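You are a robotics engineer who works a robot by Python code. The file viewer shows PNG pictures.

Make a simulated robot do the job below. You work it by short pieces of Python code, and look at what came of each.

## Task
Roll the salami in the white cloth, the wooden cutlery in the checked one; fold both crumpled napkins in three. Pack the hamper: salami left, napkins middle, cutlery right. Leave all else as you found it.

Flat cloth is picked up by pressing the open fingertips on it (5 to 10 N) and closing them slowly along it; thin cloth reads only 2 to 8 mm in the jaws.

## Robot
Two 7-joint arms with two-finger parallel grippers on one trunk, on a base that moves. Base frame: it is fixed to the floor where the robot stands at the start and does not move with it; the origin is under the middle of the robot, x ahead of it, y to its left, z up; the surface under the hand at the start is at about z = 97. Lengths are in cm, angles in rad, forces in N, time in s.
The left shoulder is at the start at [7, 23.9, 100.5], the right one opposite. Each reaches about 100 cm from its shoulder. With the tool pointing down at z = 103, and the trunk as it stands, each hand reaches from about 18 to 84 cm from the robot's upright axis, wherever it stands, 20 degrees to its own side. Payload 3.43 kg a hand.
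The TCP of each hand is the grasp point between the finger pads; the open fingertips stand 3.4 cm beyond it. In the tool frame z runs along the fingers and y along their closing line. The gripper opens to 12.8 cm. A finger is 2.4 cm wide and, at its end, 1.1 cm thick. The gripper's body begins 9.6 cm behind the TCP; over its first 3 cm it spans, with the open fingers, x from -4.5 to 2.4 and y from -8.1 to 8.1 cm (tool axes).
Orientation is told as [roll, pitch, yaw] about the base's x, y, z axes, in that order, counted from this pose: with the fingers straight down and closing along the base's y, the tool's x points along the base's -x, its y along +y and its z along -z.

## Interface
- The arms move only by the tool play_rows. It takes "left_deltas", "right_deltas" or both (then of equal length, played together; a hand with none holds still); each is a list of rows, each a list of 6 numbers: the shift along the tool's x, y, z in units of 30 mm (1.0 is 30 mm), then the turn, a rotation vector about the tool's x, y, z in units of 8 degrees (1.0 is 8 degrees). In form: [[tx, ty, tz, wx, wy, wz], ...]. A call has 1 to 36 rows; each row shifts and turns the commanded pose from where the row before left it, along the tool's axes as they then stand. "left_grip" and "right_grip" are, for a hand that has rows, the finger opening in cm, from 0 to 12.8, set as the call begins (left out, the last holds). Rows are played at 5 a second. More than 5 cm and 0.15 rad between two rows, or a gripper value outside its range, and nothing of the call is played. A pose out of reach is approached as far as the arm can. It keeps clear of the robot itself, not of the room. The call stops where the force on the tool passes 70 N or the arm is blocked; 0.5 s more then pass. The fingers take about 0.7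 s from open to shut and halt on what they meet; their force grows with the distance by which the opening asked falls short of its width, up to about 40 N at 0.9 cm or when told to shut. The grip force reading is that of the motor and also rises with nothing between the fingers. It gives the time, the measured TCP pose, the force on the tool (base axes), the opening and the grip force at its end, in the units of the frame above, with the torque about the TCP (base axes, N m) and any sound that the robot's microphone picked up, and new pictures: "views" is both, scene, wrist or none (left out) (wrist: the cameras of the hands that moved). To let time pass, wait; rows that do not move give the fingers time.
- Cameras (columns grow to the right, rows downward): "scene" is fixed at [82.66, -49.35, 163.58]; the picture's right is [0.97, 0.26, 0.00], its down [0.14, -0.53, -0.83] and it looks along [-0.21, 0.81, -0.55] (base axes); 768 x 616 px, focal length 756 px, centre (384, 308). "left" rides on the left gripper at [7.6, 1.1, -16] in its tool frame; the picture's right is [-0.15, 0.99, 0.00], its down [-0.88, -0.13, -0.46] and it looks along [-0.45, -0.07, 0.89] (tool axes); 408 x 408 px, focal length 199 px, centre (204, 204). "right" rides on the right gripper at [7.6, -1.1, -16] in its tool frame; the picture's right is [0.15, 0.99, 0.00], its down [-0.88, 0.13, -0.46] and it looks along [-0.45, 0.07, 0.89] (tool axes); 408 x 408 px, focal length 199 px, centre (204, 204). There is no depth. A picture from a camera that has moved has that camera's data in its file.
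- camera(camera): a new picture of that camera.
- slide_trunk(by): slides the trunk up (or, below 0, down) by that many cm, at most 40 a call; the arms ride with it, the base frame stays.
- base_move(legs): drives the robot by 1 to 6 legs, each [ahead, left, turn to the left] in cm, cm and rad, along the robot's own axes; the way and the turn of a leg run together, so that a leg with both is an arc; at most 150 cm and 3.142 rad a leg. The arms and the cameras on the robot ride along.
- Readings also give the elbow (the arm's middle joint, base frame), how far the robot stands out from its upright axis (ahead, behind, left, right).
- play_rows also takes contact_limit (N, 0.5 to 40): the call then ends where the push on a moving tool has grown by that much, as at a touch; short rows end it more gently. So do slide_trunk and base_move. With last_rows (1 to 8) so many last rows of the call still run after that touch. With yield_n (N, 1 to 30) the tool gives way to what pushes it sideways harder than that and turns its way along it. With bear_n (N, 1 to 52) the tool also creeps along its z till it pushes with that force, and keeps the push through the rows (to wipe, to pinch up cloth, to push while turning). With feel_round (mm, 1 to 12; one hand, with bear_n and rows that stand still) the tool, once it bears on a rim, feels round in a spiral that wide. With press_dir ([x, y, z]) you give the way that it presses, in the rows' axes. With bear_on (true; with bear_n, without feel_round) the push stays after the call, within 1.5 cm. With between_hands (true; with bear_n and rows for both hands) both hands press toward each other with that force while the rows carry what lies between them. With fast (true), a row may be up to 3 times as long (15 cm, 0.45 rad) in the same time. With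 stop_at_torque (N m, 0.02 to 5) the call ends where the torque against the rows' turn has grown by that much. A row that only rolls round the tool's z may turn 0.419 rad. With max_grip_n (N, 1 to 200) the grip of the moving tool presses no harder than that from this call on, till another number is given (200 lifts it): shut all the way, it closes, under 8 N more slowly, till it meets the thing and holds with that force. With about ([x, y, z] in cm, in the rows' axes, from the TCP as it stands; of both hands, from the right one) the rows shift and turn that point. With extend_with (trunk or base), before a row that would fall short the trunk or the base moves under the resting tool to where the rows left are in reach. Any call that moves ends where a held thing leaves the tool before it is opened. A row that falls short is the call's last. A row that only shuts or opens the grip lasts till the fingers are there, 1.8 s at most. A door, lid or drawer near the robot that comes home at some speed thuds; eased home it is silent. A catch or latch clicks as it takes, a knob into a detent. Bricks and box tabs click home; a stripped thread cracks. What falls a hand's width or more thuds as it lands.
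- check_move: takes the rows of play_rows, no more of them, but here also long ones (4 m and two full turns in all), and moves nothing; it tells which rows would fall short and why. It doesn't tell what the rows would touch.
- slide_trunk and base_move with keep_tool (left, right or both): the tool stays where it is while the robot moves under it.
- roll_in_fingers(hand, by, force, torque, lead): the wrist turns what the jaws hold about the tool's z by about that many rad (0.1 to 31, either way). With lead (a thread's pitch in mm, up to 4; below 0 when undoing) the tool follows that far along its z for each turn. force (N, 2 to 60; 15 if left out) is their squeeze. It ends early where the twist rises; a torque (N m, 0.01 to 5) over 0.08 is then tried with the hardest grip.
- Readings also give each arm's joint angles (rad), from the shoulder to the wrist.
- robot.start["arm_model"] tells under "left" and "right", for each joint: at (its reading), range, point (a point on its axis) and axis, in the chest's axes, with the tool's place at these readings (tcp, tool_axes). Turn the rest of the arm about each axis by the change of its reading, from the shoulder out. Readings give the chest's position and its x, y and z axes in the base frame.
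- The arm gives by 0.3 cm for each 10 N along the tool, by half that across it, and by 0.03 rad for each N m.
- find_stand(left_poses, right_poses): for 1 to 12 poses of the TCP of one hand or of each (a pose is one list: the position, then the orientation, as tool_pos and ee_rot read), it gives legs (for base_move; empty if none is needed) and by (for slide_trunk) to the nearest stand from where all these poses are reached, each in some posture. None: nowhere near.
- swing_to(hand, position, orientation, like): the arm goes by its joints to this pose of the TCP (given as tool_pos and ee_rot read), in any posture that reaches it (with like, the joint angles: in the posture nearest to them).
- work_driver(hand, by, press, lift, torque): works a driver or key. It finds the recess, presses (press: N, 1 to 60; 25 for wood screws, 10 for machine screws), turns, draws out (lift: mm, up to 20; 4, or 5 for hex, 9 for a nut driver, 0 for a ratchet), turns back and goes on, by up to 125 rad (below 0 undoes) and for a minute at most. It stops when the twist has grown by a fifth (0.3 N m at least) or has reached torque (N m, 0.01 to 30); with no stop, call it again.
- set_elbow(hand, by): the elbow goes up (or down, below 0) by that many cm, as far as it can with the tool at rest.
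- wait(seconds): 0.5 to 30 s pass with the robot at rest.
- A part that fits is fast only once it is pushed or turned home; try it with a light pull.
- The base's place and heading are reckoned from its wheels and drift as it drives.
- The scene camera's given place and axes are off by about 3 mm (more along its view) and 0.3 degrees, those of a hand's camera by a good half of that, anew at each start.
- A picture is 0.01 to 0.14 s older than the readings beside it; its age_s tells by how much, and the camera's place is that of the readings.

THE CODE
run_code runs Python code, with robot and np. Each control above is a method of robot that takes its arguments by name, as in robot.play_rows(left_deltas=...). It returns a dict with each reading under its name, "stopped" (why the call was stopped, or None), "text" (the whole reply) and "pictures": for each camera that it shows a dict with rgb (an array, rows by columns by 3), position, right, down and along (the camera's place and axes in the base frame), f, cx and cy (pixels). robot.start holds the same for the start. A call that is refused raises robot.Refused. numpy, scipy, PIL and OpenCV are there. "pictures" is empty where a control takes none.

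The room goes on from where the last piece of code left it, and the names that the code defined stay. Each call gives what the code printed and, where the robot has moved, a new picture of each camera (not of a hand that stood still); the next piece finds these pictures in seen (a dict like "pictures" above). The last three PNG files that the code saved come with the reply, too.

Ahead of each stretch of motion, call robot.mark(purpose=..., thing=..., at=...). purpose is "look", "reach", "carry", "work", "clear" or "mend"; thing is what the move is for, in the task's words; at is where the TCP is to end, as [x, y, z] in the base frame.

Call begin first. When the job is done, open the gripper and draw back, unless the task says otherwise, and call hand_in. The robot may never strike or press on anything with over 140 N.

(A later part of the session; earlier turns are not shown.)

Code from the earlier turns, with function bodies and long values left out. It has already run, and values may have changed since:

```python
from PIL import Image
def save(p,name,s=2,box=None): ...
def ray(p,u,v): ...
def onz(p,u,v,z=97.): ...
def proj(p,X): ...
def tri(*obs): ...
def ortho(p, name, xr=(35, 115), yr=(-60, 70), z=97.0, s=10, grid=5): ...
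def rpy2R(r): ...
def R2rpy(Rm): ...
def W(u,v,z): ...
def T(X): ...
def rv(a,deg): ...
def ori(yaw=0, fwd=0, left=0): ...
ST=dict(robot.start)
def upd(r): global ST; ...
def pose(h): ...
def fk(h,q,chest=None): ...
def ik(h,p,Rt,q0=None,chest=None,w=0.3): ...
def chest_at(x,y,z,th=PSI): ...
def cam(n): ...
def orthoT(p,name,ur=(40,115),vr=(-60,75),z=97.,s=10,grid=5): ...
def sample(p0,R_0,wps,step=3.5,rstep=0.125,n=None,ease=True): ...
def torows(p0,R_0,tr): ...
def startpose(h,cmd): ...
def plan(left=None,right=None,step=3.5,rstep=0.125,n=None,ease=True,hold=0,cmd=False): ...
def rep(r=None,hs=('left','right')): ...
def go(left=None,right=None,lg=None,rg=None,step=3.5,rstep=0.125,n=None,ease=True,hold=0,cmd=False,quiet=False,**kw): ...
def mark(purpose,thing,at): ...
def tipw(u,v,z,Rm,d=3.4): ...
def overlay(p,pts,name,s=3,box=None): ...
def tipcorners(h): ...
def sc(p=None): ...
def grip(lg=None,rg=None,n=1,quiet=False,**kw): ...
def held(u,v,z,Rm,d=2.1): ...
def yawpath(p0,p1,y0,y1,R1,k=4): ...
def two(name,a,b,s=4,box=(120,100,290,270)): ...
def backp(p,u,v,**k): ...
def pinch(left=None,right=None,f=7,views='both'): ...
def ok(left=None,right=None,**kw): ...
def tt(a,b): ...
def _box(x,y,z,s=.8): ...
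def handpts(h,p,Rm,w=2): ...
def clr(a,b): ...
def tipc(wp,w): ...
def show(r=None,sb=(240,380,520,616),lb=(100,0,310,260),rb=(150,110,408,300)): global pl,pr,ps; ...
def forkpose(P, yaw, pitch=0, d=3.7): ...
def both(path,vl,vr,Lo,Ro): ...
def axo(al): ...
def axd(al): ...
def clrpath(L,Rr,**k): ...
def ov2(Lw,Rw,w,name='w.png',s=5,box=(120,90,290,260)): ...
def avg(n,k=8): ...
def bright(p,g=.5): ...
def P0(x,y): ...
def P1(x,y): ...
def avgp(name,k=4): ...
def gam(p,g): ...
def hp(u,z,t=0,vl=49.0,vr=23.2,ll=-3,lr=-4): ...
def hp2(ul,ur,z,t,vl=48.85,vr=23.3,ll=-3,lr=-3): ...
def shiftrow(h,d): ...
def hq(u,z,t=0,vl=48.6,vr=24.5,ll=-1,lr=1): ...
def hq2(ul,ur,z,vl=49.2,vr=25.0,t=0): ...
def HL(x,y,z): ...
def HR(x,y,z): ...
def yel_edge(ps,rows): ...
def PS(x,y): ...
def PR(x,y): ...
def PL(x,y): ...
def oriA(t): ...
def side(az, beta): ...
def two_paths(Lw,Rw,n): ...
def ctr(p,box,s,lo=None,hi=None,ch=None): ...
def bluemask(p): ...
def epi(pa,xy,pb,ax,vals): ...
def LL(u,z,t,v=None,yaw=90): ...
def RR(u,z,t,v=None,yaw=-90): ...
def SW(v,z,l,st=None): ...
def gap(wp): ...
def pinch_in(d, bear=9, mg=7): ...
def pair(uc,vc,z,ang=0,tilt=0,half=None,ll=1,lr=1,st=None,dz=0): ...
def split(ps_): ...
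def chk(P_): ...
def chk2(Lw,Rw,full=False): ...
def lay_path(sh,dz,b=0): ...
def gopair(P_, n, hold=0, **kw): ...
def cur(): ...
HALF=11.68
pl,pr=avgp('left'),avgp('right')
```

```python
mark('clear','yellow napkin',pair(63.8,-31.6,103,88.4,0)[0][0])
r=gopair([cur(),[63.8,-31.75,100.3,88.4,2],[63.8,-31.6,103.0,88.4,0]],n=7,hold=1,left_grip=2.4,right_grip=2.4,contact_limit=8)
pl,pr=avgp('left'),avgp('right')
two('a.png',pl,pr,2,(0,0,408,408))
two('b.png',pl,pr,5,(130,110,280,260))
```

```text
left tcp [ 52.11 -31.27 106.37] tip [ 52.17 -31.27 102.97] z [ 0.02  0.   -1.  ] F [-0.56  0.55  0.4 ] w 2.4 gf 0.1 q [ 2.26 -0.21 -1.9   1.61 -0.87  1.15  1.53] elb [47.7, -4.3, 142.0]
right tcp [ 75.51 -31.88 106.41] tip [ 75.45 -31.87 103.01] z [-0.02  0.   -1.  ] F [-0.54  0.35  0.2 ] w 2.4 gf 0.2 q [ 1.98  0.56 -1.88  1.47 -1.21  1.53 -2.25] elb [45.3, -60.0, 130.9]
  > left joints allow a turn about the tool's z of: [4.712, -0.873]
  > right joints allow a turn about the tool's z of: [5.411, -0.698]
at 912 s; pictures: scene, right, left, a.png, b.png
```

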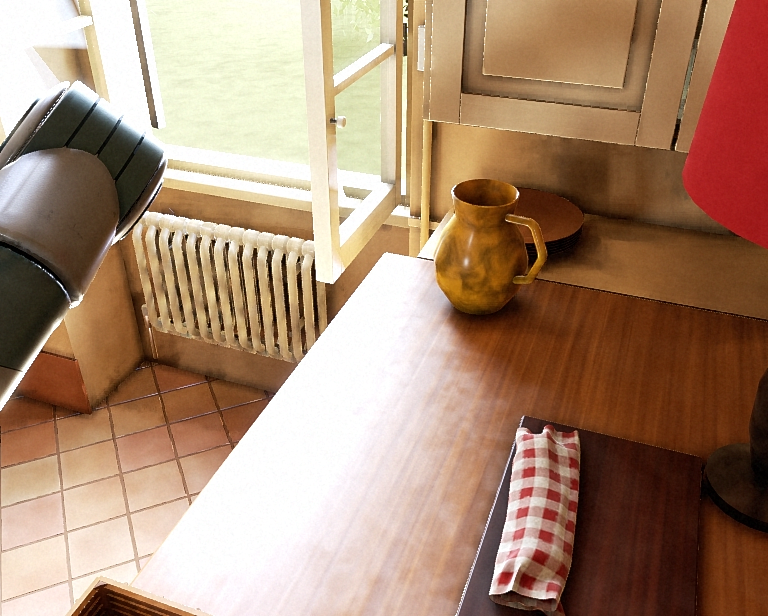

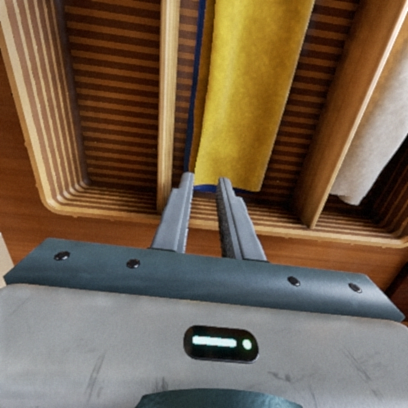

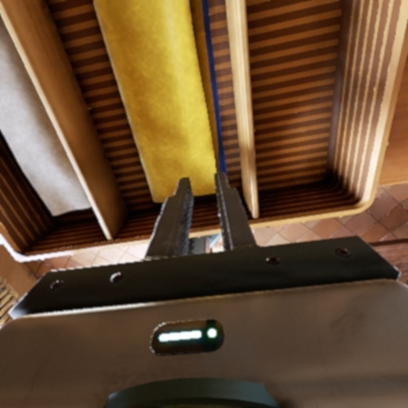

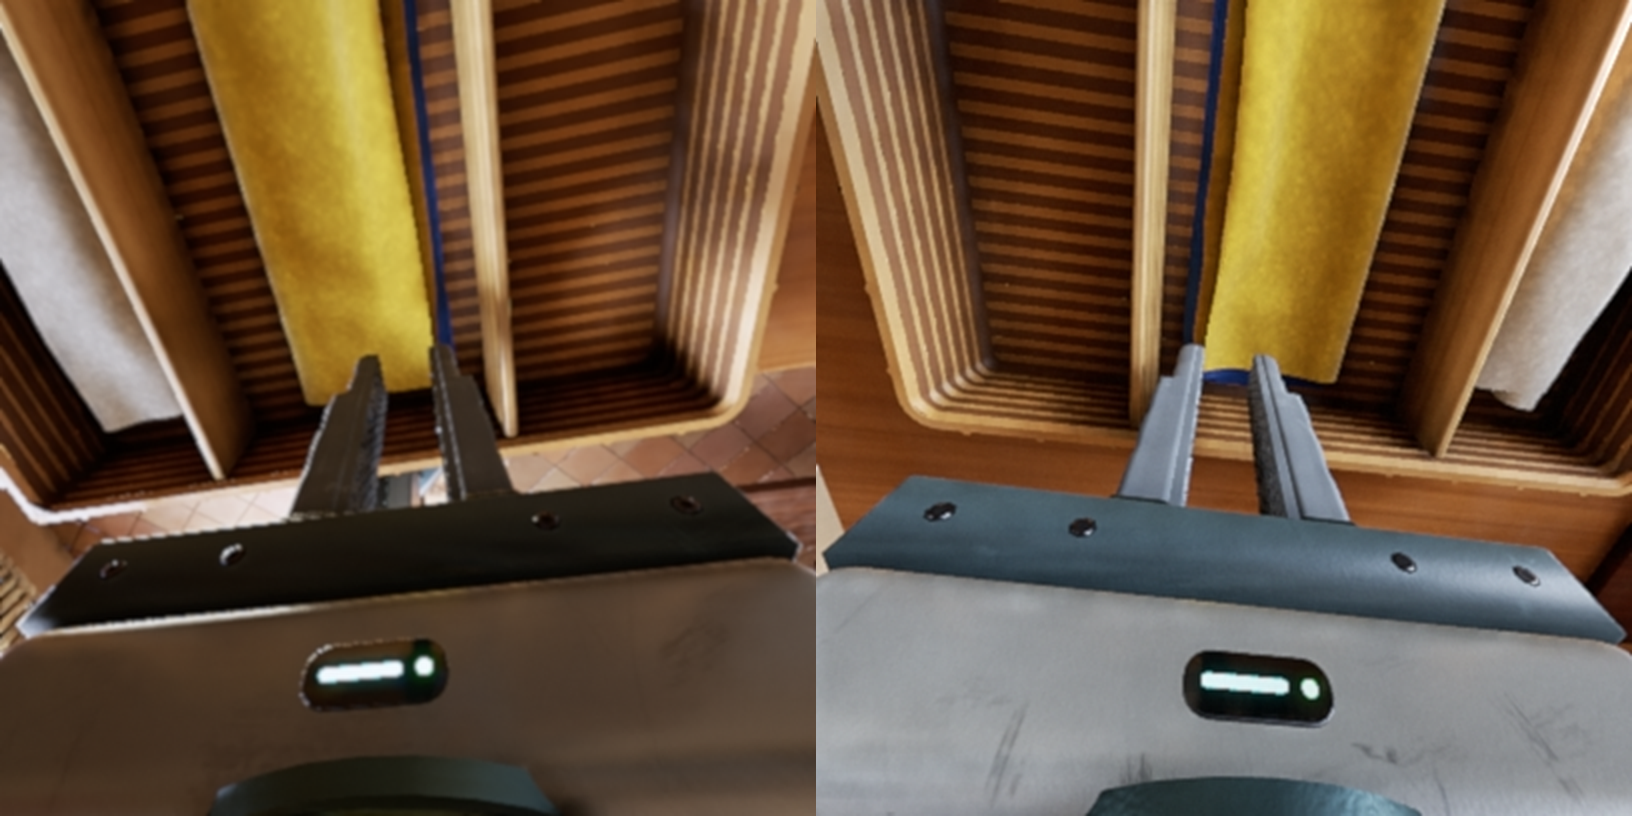

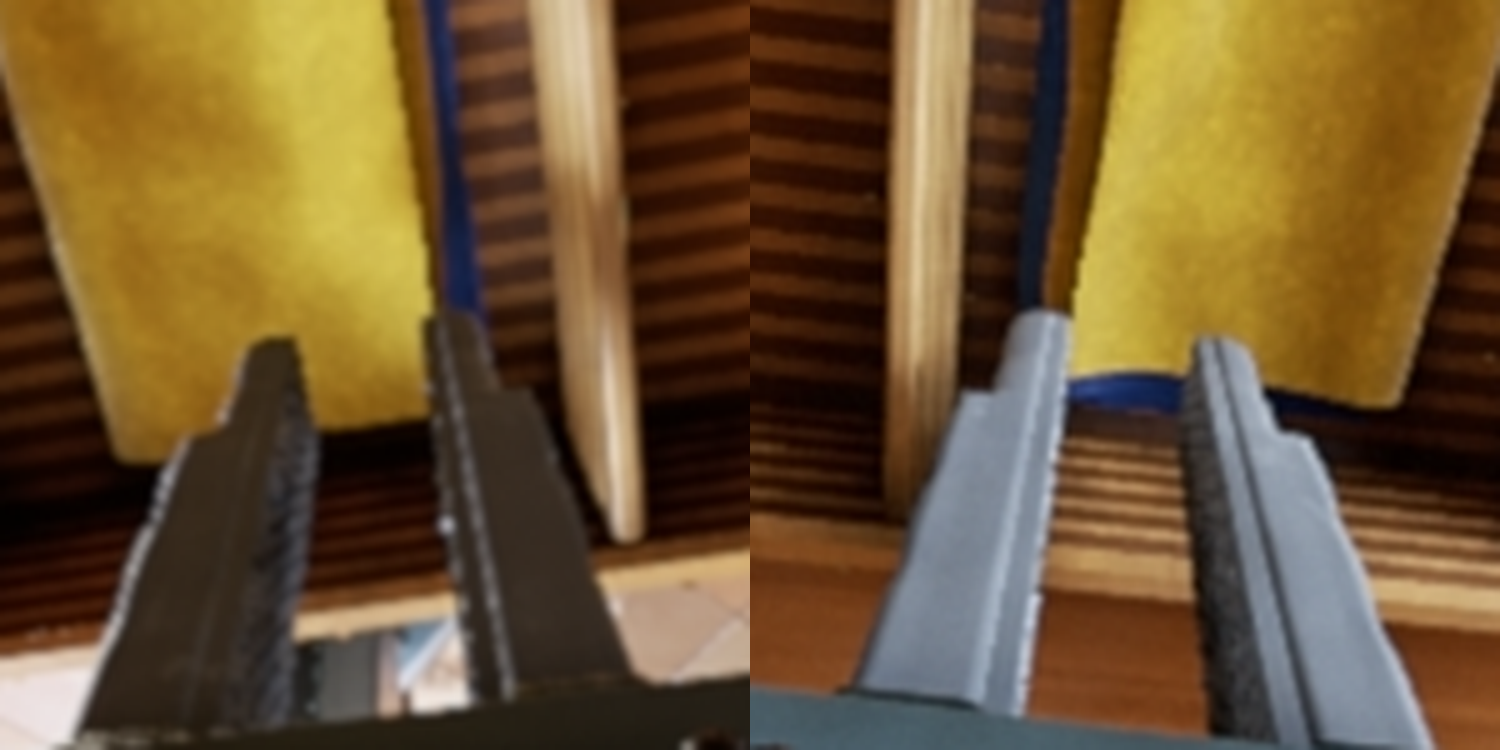

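```python
ps=avgp('scene',6)
save(ps,'s.png',6,(470,410,620,616))
orthoT(ps,'o.png',ur=(72,96),vr=(0,38),z=100.3,s=35,grid=2)
orthoT(pr,'o2.png',ur=(44,84),vr=(-52,-6),z=98.5,s=22,grid=2)
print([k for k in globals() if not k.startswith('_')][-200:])
```

```text
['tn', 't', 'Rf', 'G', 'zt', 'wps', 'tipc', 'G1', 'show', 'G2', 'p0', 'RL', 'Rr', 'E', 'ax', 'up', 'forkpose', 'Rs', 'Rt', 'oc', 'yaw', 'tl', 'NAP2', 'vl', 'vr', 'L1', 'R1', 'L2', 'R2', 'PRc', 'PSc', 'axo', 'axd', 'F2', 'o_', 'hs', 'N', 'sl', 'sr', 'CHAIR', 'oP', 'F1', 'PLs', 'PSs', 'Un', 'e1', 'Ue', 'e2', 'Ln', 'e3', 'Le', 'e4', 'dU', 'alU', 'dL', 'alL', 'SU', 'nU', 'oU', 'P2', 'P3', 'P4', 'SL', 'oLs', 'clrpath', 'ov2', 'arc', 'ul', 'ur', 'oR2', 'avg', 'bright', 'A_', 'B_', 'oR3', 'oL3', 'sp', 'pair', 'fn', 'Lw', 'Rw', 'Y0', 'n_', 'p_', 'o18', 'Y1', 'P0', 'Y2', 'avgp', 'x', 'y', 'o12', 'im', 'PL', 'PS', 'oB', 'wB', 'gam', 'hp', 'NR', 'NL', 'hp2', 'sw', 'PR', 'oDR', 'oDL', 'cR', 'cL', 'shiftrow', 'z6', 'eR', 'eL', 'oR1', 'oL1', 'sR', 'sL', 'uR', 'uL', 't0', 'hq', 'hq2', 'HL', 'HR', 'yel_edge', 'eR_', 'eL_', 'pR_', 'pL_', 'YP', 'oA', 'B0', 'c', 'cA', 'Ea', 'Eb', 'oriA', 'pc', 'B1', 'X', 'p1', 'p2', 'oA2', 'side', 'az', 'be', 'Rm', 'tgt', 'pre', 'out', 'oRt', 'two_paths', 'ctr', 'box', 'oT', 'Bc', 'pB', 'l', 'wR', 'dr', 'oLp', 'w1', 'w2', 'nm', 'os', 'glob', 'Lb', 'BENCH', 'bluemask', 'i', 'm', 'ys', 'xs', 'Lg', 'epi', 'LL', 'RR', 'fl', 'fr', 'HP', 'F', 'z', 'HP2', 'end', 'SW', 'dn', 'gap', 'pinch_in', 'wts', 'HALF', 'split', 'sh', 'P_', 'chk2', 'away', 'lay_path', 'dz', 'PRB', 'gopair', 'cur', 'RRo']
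at 912 s; pictures: s.png, o.png, o2.png
```

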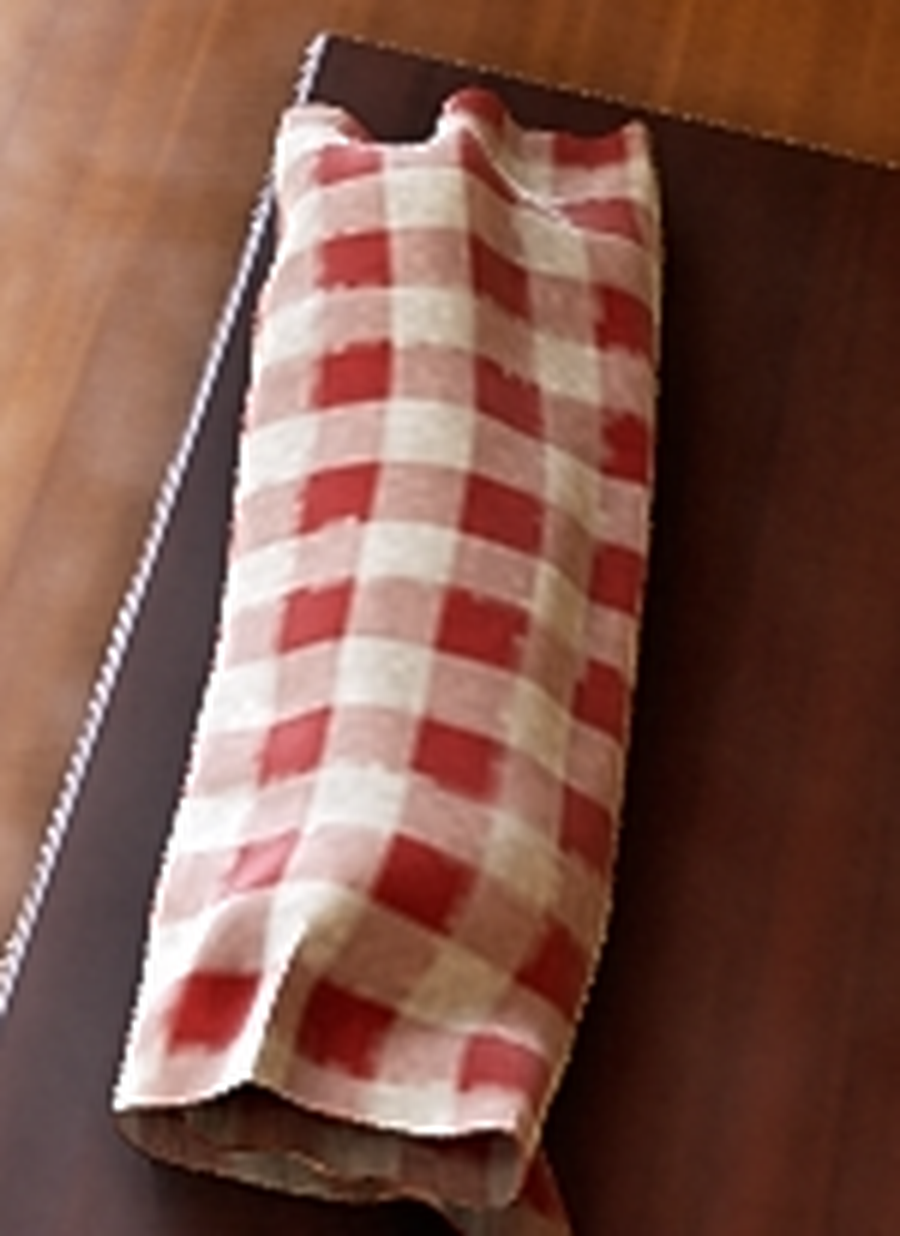

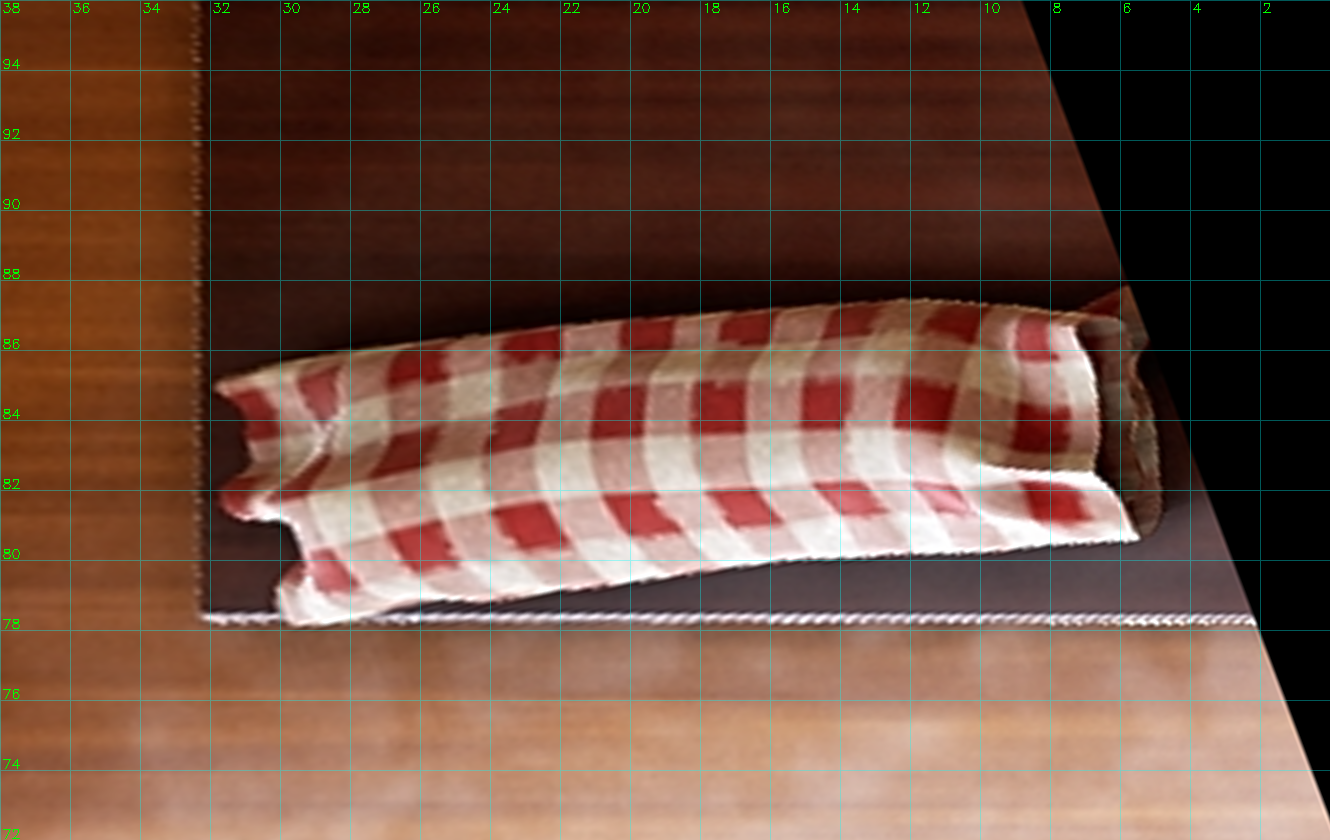

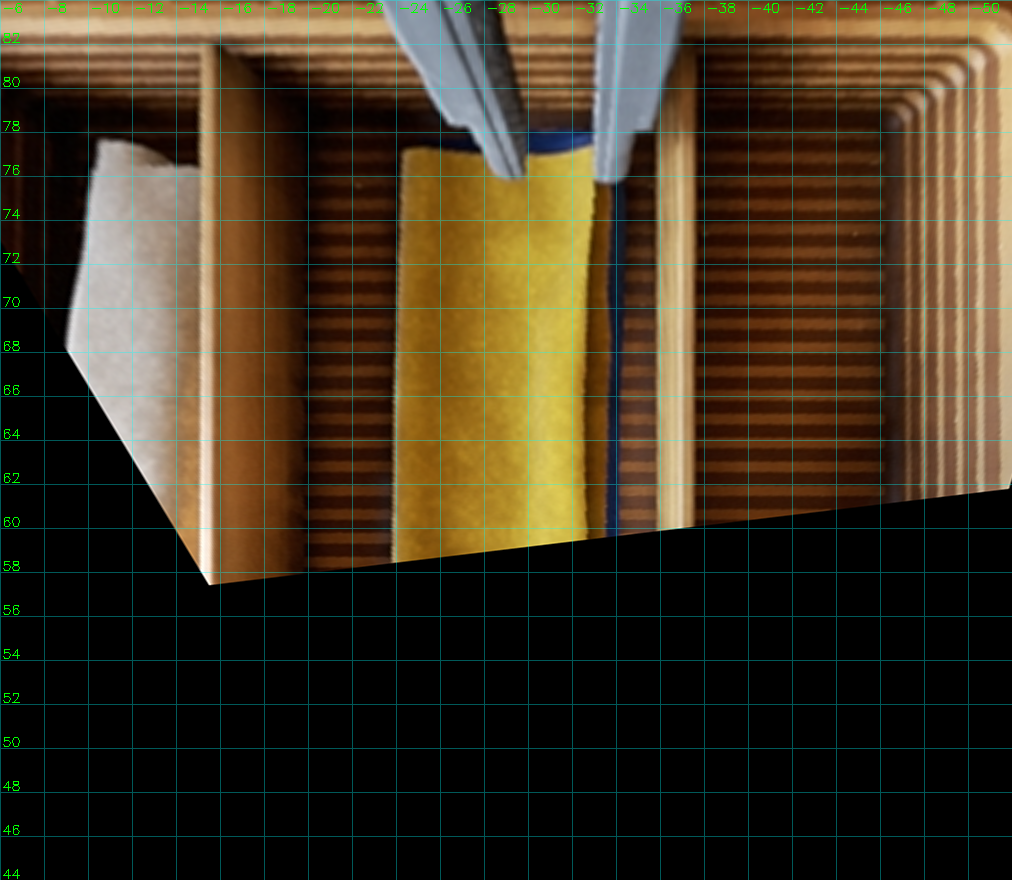

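```python
HALF=11.45
for ll in (1,3):
  for tilt in (-12,-6,-3,0,6):
    P_=[pair(63.2,-33,110,90,tilt,None,ll,ll),pair(63.2,-38.5,112,90,tilt,None,ll,ll),pair(63.2,-38.8,106.5,90,tilt,None,ll,ll),pair(63.2,-43.8,101.5,90,tilt,None,ll,ll),pair(63.2,-43.0,100,90,tilt,None,ll,ll)]
    Lw,Rw=split(P_)
    out={h+'_deltas':torows(*pose(h),sample(*pose(h),w,n=36)) for h,w in(('left',Lw),('right',Rw))}
    print(ll,tilt,round(clr(*P_[-1]),2),robot.check_move(**out)['text'][:420])
print({k:ST[k] for k in ST if 'chest' in k or 'base' in k or 'stands' in k})
```

```text
1 -12 2.5 every row is in reach
1 -6 2.51 every row is in reach
1 -3 2.51 left hand would fall short: row 31, 32, 33 (row 31: the arm would meet the robot's body; short by 0.8 cm and 0.0 rad; the last pose is in reach with the trunk moved by 20.0 cm; with extend_with the robot looks for a place from which the rows are in reach)
1 0 2.51 left hand would fall short: row 29, 30, 31, 32 (row 29: the arm would meet the robot's body; short by 1.0 cm and 0.0 rad; no clear posture reaches the last pose from here; it does with the base -7.1 cm ahead and -7.1 to the left; it does with the tool turned by [-0.209, -0.157, 0.0] rad about the base axes; with extend_with the robot looks for a place from which the rows are in reach)
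1 6 2.5 left hand would fall short: row 16, 17, 26, 27, 28, 29, 30, 31, 32 (row 16: the arm would meet the robot's body; short by 0.7 cm and 0.0 rad; no clear posture reaches the last pose from here; it does with the base -7.1 cm ahead and -7.1 to the left; it does with the tool turned by [-0.262, 0.035, 0.0] rad about the base axes; with extend_with the robot looks for a place from which the rows are in reach)
3 -12 3.72 every row is in reach
3 -6 3.74 every row is in reach
3 -3 3.75 left hand would fall short: row 31, 32, 33 (row 31: the arm would meet the robot's body; short by 0.8 cm and 0.0 rad; the last pose is in reach with the trunk moved by 20.0 cm; with extend_with the robot looks for a place from which the rows are in reach)
3 0 3.75 left hand would fall short: row 29, 30, 31, 32 (row 29: the arm would meet the robot's body; short by 1.0 cm and 0.0 rad; no clear posture reaches the last pose from here; it does with the base -7.1 cm ahead and -7.1 to the left; it does with the tool turned by [-0.209, -0.157, 0.0] rad about the base axes; with extend_with the robot looks for a place from which the rows are in reach)
3 6 3.73 left hand would fall short: row 16, 17, 26, 27, 28, 29, 30, 31, 32 (row 16: the arm would meet the robot's body; short by 0.7 cm and 0.0 rad; no clear posture reaches the last pose from here; it does with the base -7.1 cm ahead and -7.1 to the left; it does with the tool turned by [-0.262, 0.035, -0.017] rad about the base axes; with extend_with the robot looks for a place from which the rows are in reach)
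{'stands out': [73.0, 30.0, 31.0, 52.0], 'chest position': [7.66, -12.65, 116.65], 'chest axes': [[0.9957, -0.0923, -0.0042], [0.0923, 0.9957, 0.0016], [0.004, -0.002, 1.0]]}
at 912 s; pictures: scene
```

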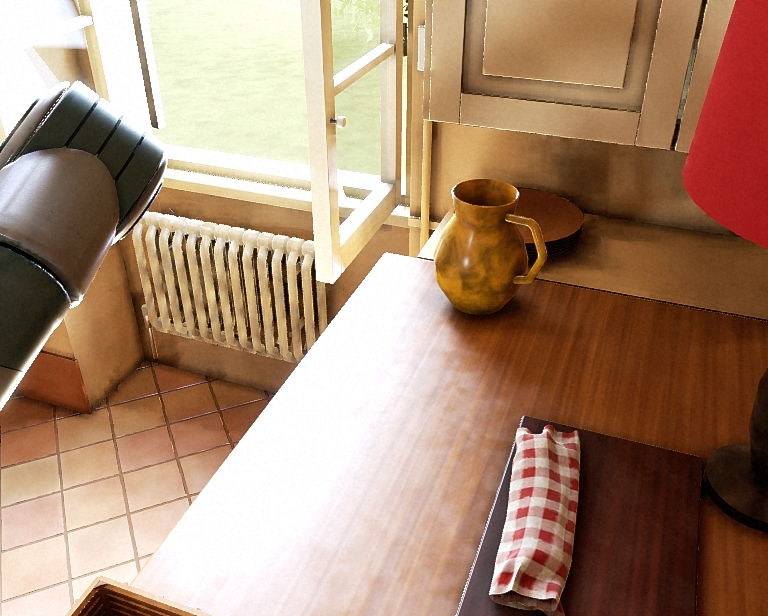

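```python
HALF=11.68
P_=[cur(),[63.8,-31.3,108.5,88,0],[67,-24,112.5,70,0],[75,-8,112.5,30,0],[82.2,5.0,107.5,2,0]]
print(chk([pair(*x) for x in P_[1:]]))
for x in P_[1:]: print(round(clr(*pair(*x)),2),end=' ')
```

```text
ok
2.97 2.97 2.97 2.97
at 912 s; pictures: scene
```

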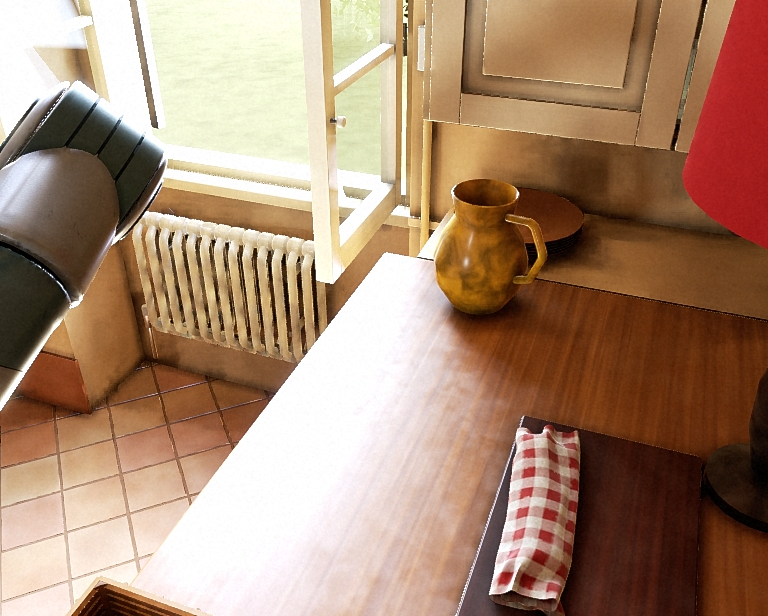

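```python
c_=chk([pair(*x) for x in P_[1:]]+[pair(82.4,5,98.3,2,0)]);print(c_)
if c_=='ok':
    mark('reach','cutlery roll',pair(82.2,19,107.5,2,0)[0][0])
    r=gopair(P_,n=24,left_grip=3.1,right_grip=3.1)
    if r and not r['stopped']:
        r=upd(robot.base_move(legs=[[0,14,0]]));rep(r)
    pl,pr,ps=avgp('left'),avgp('right'),avgp('scene')
    two('a.png',pl,pr,2,(0,0,408,408))
    print(cur())
```

```text
ok
left tcp [ 81.98  16.58 110.56] tip [ 81.98  16.5  107.16] z [-0.   -0.02 -1.  ] F [ 0.08  0.21 -0.1 ] w 3.1 gf 0.0 q [ 1.92  0.54 -1.76  1.11 -1.28  1.68 -0.98] elb [54.3, 26.5, 129.5]
right tcp [ 82.73  -6.84 110.75] tip [ 82.7   -6.81 107.35] z [-0.01  0.01 -1.  ] F [-0.66  0.54  0.9 ] w 3.1 gf 0.0 q [ 1.96 -0.12 -1.98  0.66 -0.98  1.61 -0.89] elb [52.1, -32.5, 131.4]
  > left joints allow a turn about the tool's z of: [1.92, -4.189]
  > right joints allow a turn about the tool's z of: [4.014, -2.094]
left tcp [ 81.82  31.19 110.49] tip [ 81.82  31.11 107.09] z [-0.   -0.03 -1.  ] F [-0.2  -0.02  0.7 ] w 3.1 gf 0.2 q [ 1.92  0.54 -1.76  1.11 -1.28  1.68 -0.98] elb [55.5, 40.8, 129.5]
right tcp [ 82.61   7.79 110.68] tip [ 82.58   7.81 107.28] z [-0.01  0.01 -1.  ] F [-0.59 -0.16  1.4 ] w 3.1 gf 0.1 q [ 1.95 -0.12 -1.98  0.65 -0.98  1.61 -0.89] elb [53.5, -18.2, 131.3]
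[np.float64(82.19900843518121), np.float64(19.458950779414902), np.float64(107.18562216857451), np.float64(1.8764921988270358), np.float64(-0.28593022685071023)]
at 920 s; pictures: scene, right, left, a.png
```

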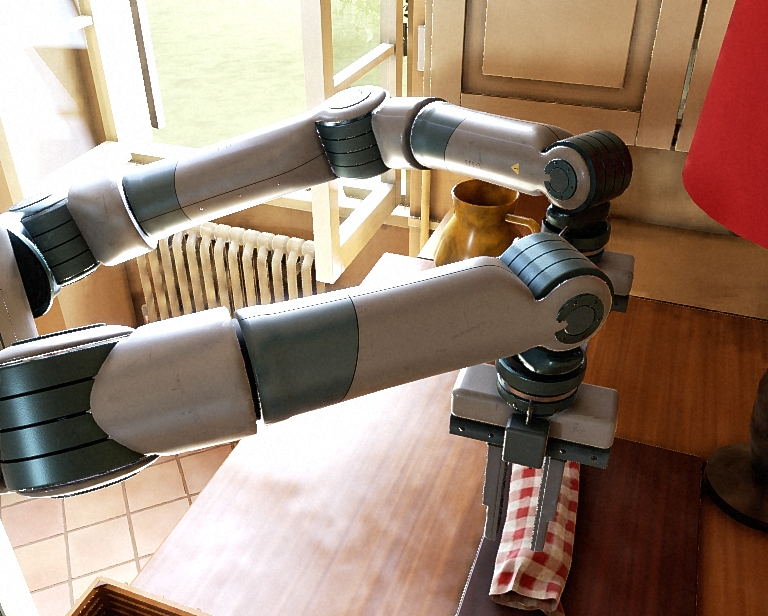

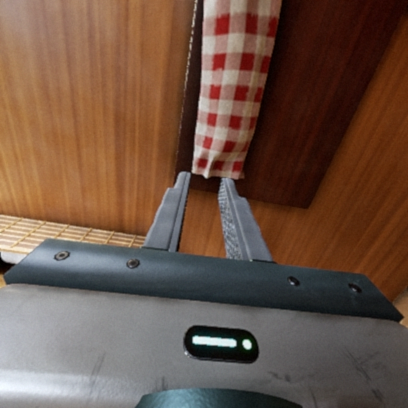

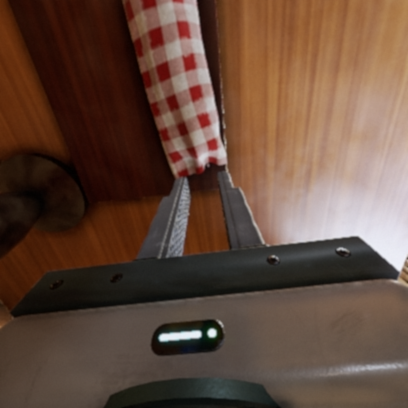

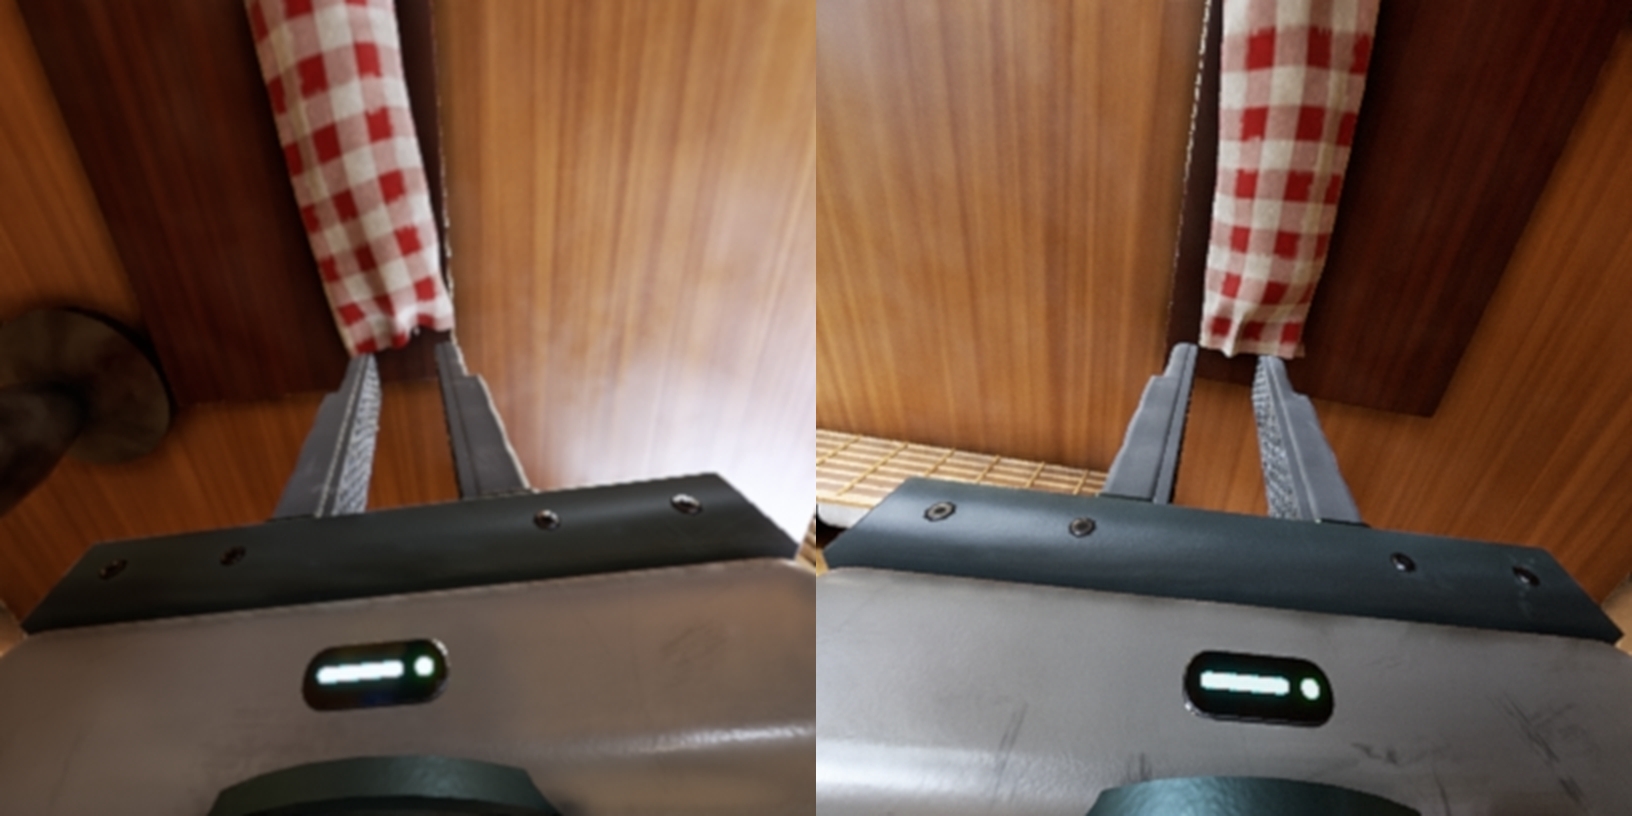

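```python
orthoT(pl,'o.png',ur=(74,94),vr=(16,38),z=99.8,s=40,grid=2)
orthoT(pr,'o2.png',ur=(74,94),vr=(0,22),z=99.8,s=40,grid=2)
orthoT(pl,'o3.png',ur=(74,104),vr=(16,38),z=98.4,s=25,grid=2)
orthoT(pr,'o4.png',ur=(74,104),vr=(0,22),z=98.4,s=25,grid=2)
Image.fromarray(np.hstack([np.array(Image.open(n)) for n in('o.png','o2.png')])).save('a.png')
Image.fromarray(np.hstack([np.array(Image.open(n)) for n in('o3.png','o4.png')])).save('b.png')
save(ps,'s.png',8,(475,520,595,616))
import os
for n in('o.png','o2.png','o3.png','o4.png'): os.remove(n)
```

```text
at 920 s; pictures: a.png, b.png, s.png
```

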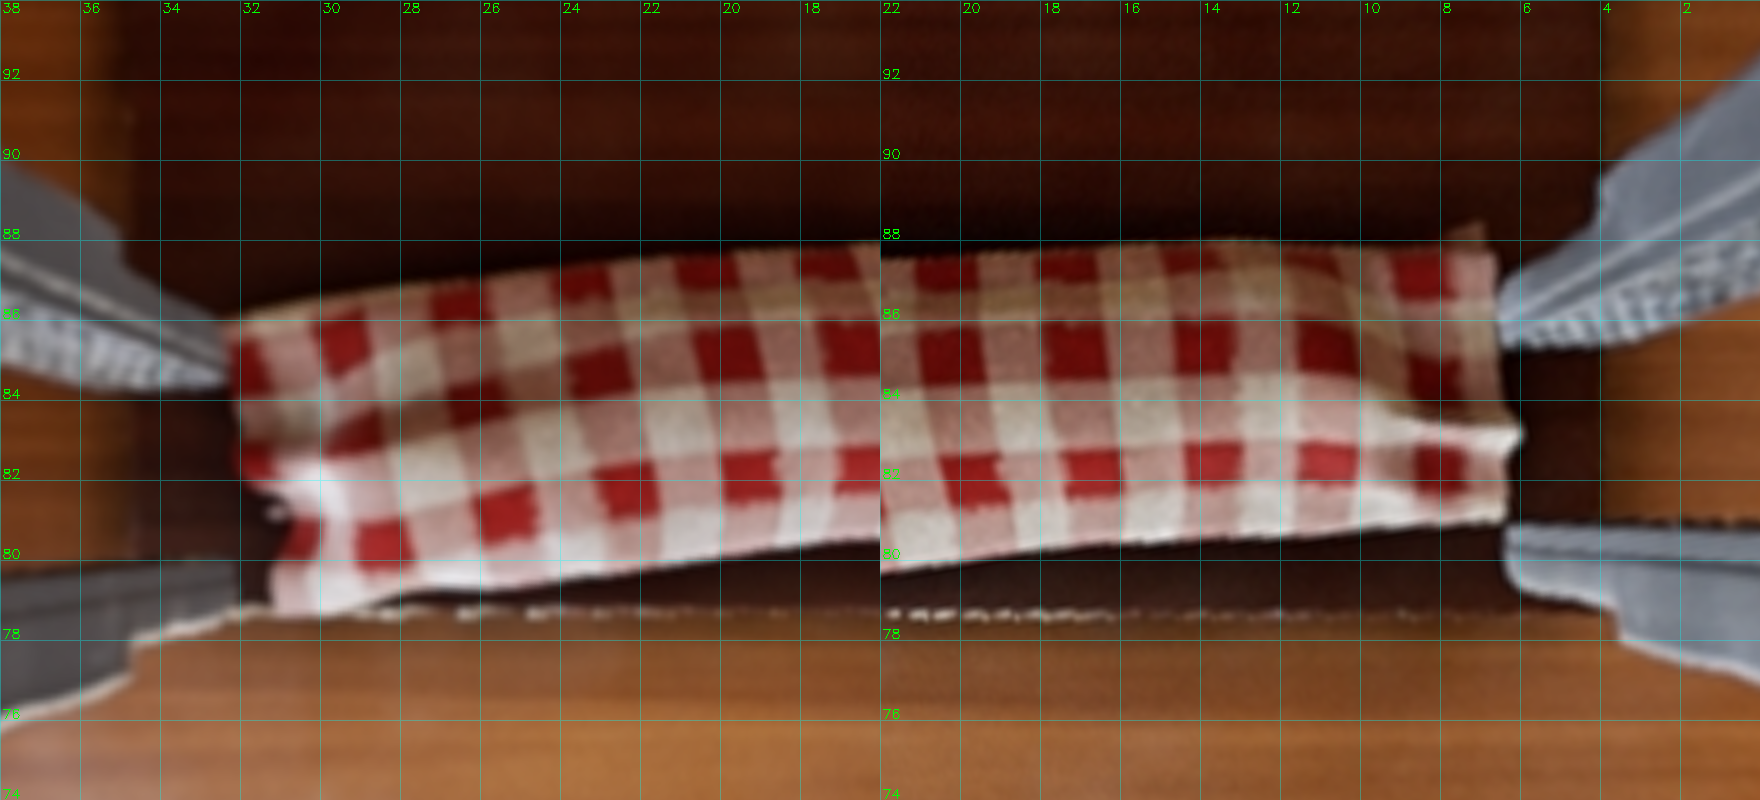

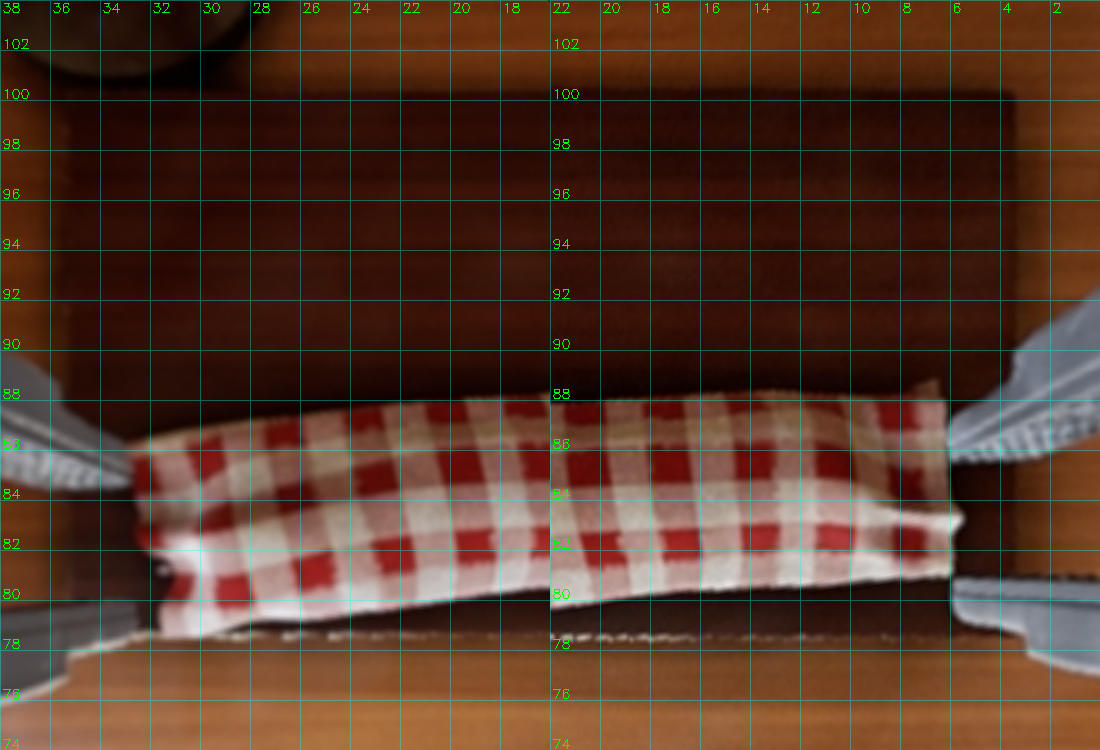

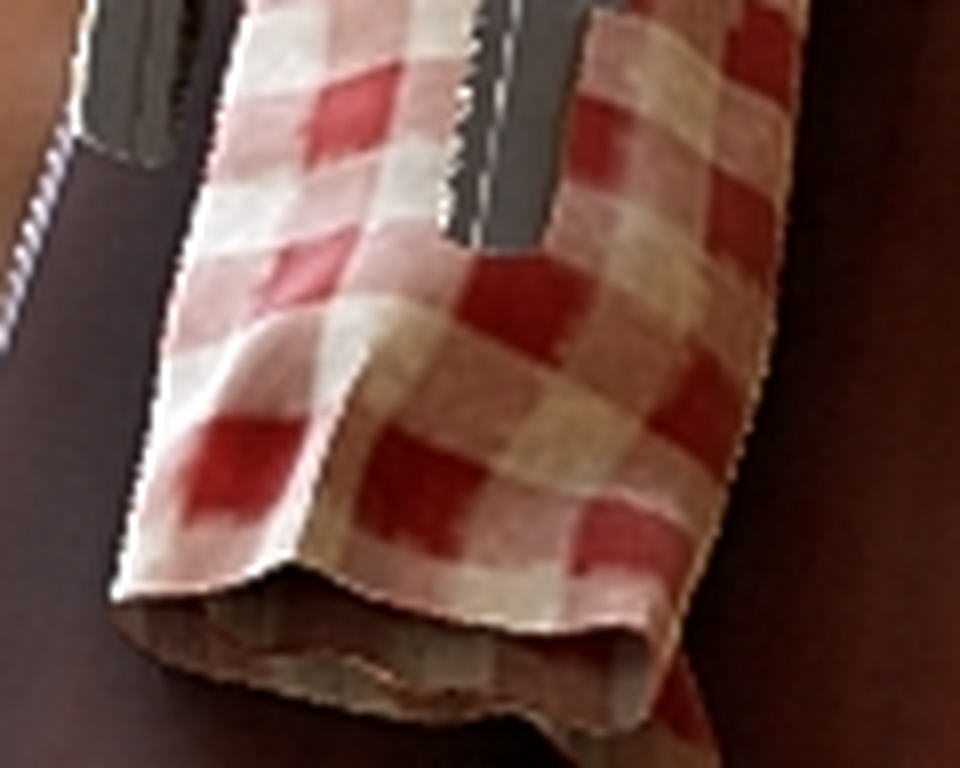

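```python
HALF=11.42
print(clr(*pair(82.87,19.17,99.3,2.9,0)))
mark('reach','cutlery roll',pair(82.87,19.17,98.8,2.9,0)[0][0])
r=gopair([cur(),[82.87,19.17,102.5,2.9,0],[82.87,19.17,99.3,2.9,0]],n=10,hold=1,contact_limit=6)
if not r['stopped']:
    r=grip(3.1,3.1,n=4,bear_n=7)
pl,pr,ps=avgp('left'),avgp('right'),avgp('scene')
two('a.png',pl,pr,5,(130,100,280,250))
save(ps,'s.png',8,(475,520,595,616))
```

```text
2.4505421457332495
left tcp [ 82.32  30.52 102.69] tip [82.32 30.47 99.29] z [-0.   -0.02 -1.  ] F [0.5  0.05 0.8 ] w 3.1 gf 0.1 q [ 1.82  0.56 -1.78  1.18 -1.34  1.57 -0.93] elb [56.4, 41.4, 125.6]
right tcp [ 83.51   7.58 102.71] tip [83.49  7.65 99.31] z [-0.01  0.02 -1.  ] F [-0.67  0.64  0.8 ] w 3.1 gf 0.0 q [ 1.86 -0.09 -1.99  0.73 -1.03  1.49 -0.86] elb [54.8, -19.6, 127.5]
  > left joints allow a turn about the tool's z of: [1.92, -4.014]
  > right joints allow a turn about the tool's z of: [4.014, -2.094]
left tcp [ 82.27  30.57 102.07] tip [82.27 30.51 98.67] z [ 0.   -0.02 -1.  ] F [ 0.28 -0.78  3.7 ] w 3.1 gf 0.1 q [ 1.81  0.56 -1.78  1.18 -1.34  1.56 -0.93] elb [56.4, 41.6, 125.2]
right tcp [ 83.48   7.59 102.15] tip [83.47  7.66 98.75] z [-0.    0.02 -1.  ] F [-0.91  1.01  2.6 ] w 3.1 gf 0.1 q [ 1.85 -0.09 -2.    0.74 -1.04  1.48 -0.86] elb [54.9, -19.6, 127.2]
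  > left_mean force: [0.25, -0.41, 1.95]
  > right_mean force: [-0.68, 0.81, 1.49]
  > left joints allow a turn about the tool's z of: [2.094, -4.014]
  > right joints allow a turn about the tool's z of: [4.014, -2.094]
at 927 s; pictures: scene, right, left, a.png, s.png
```

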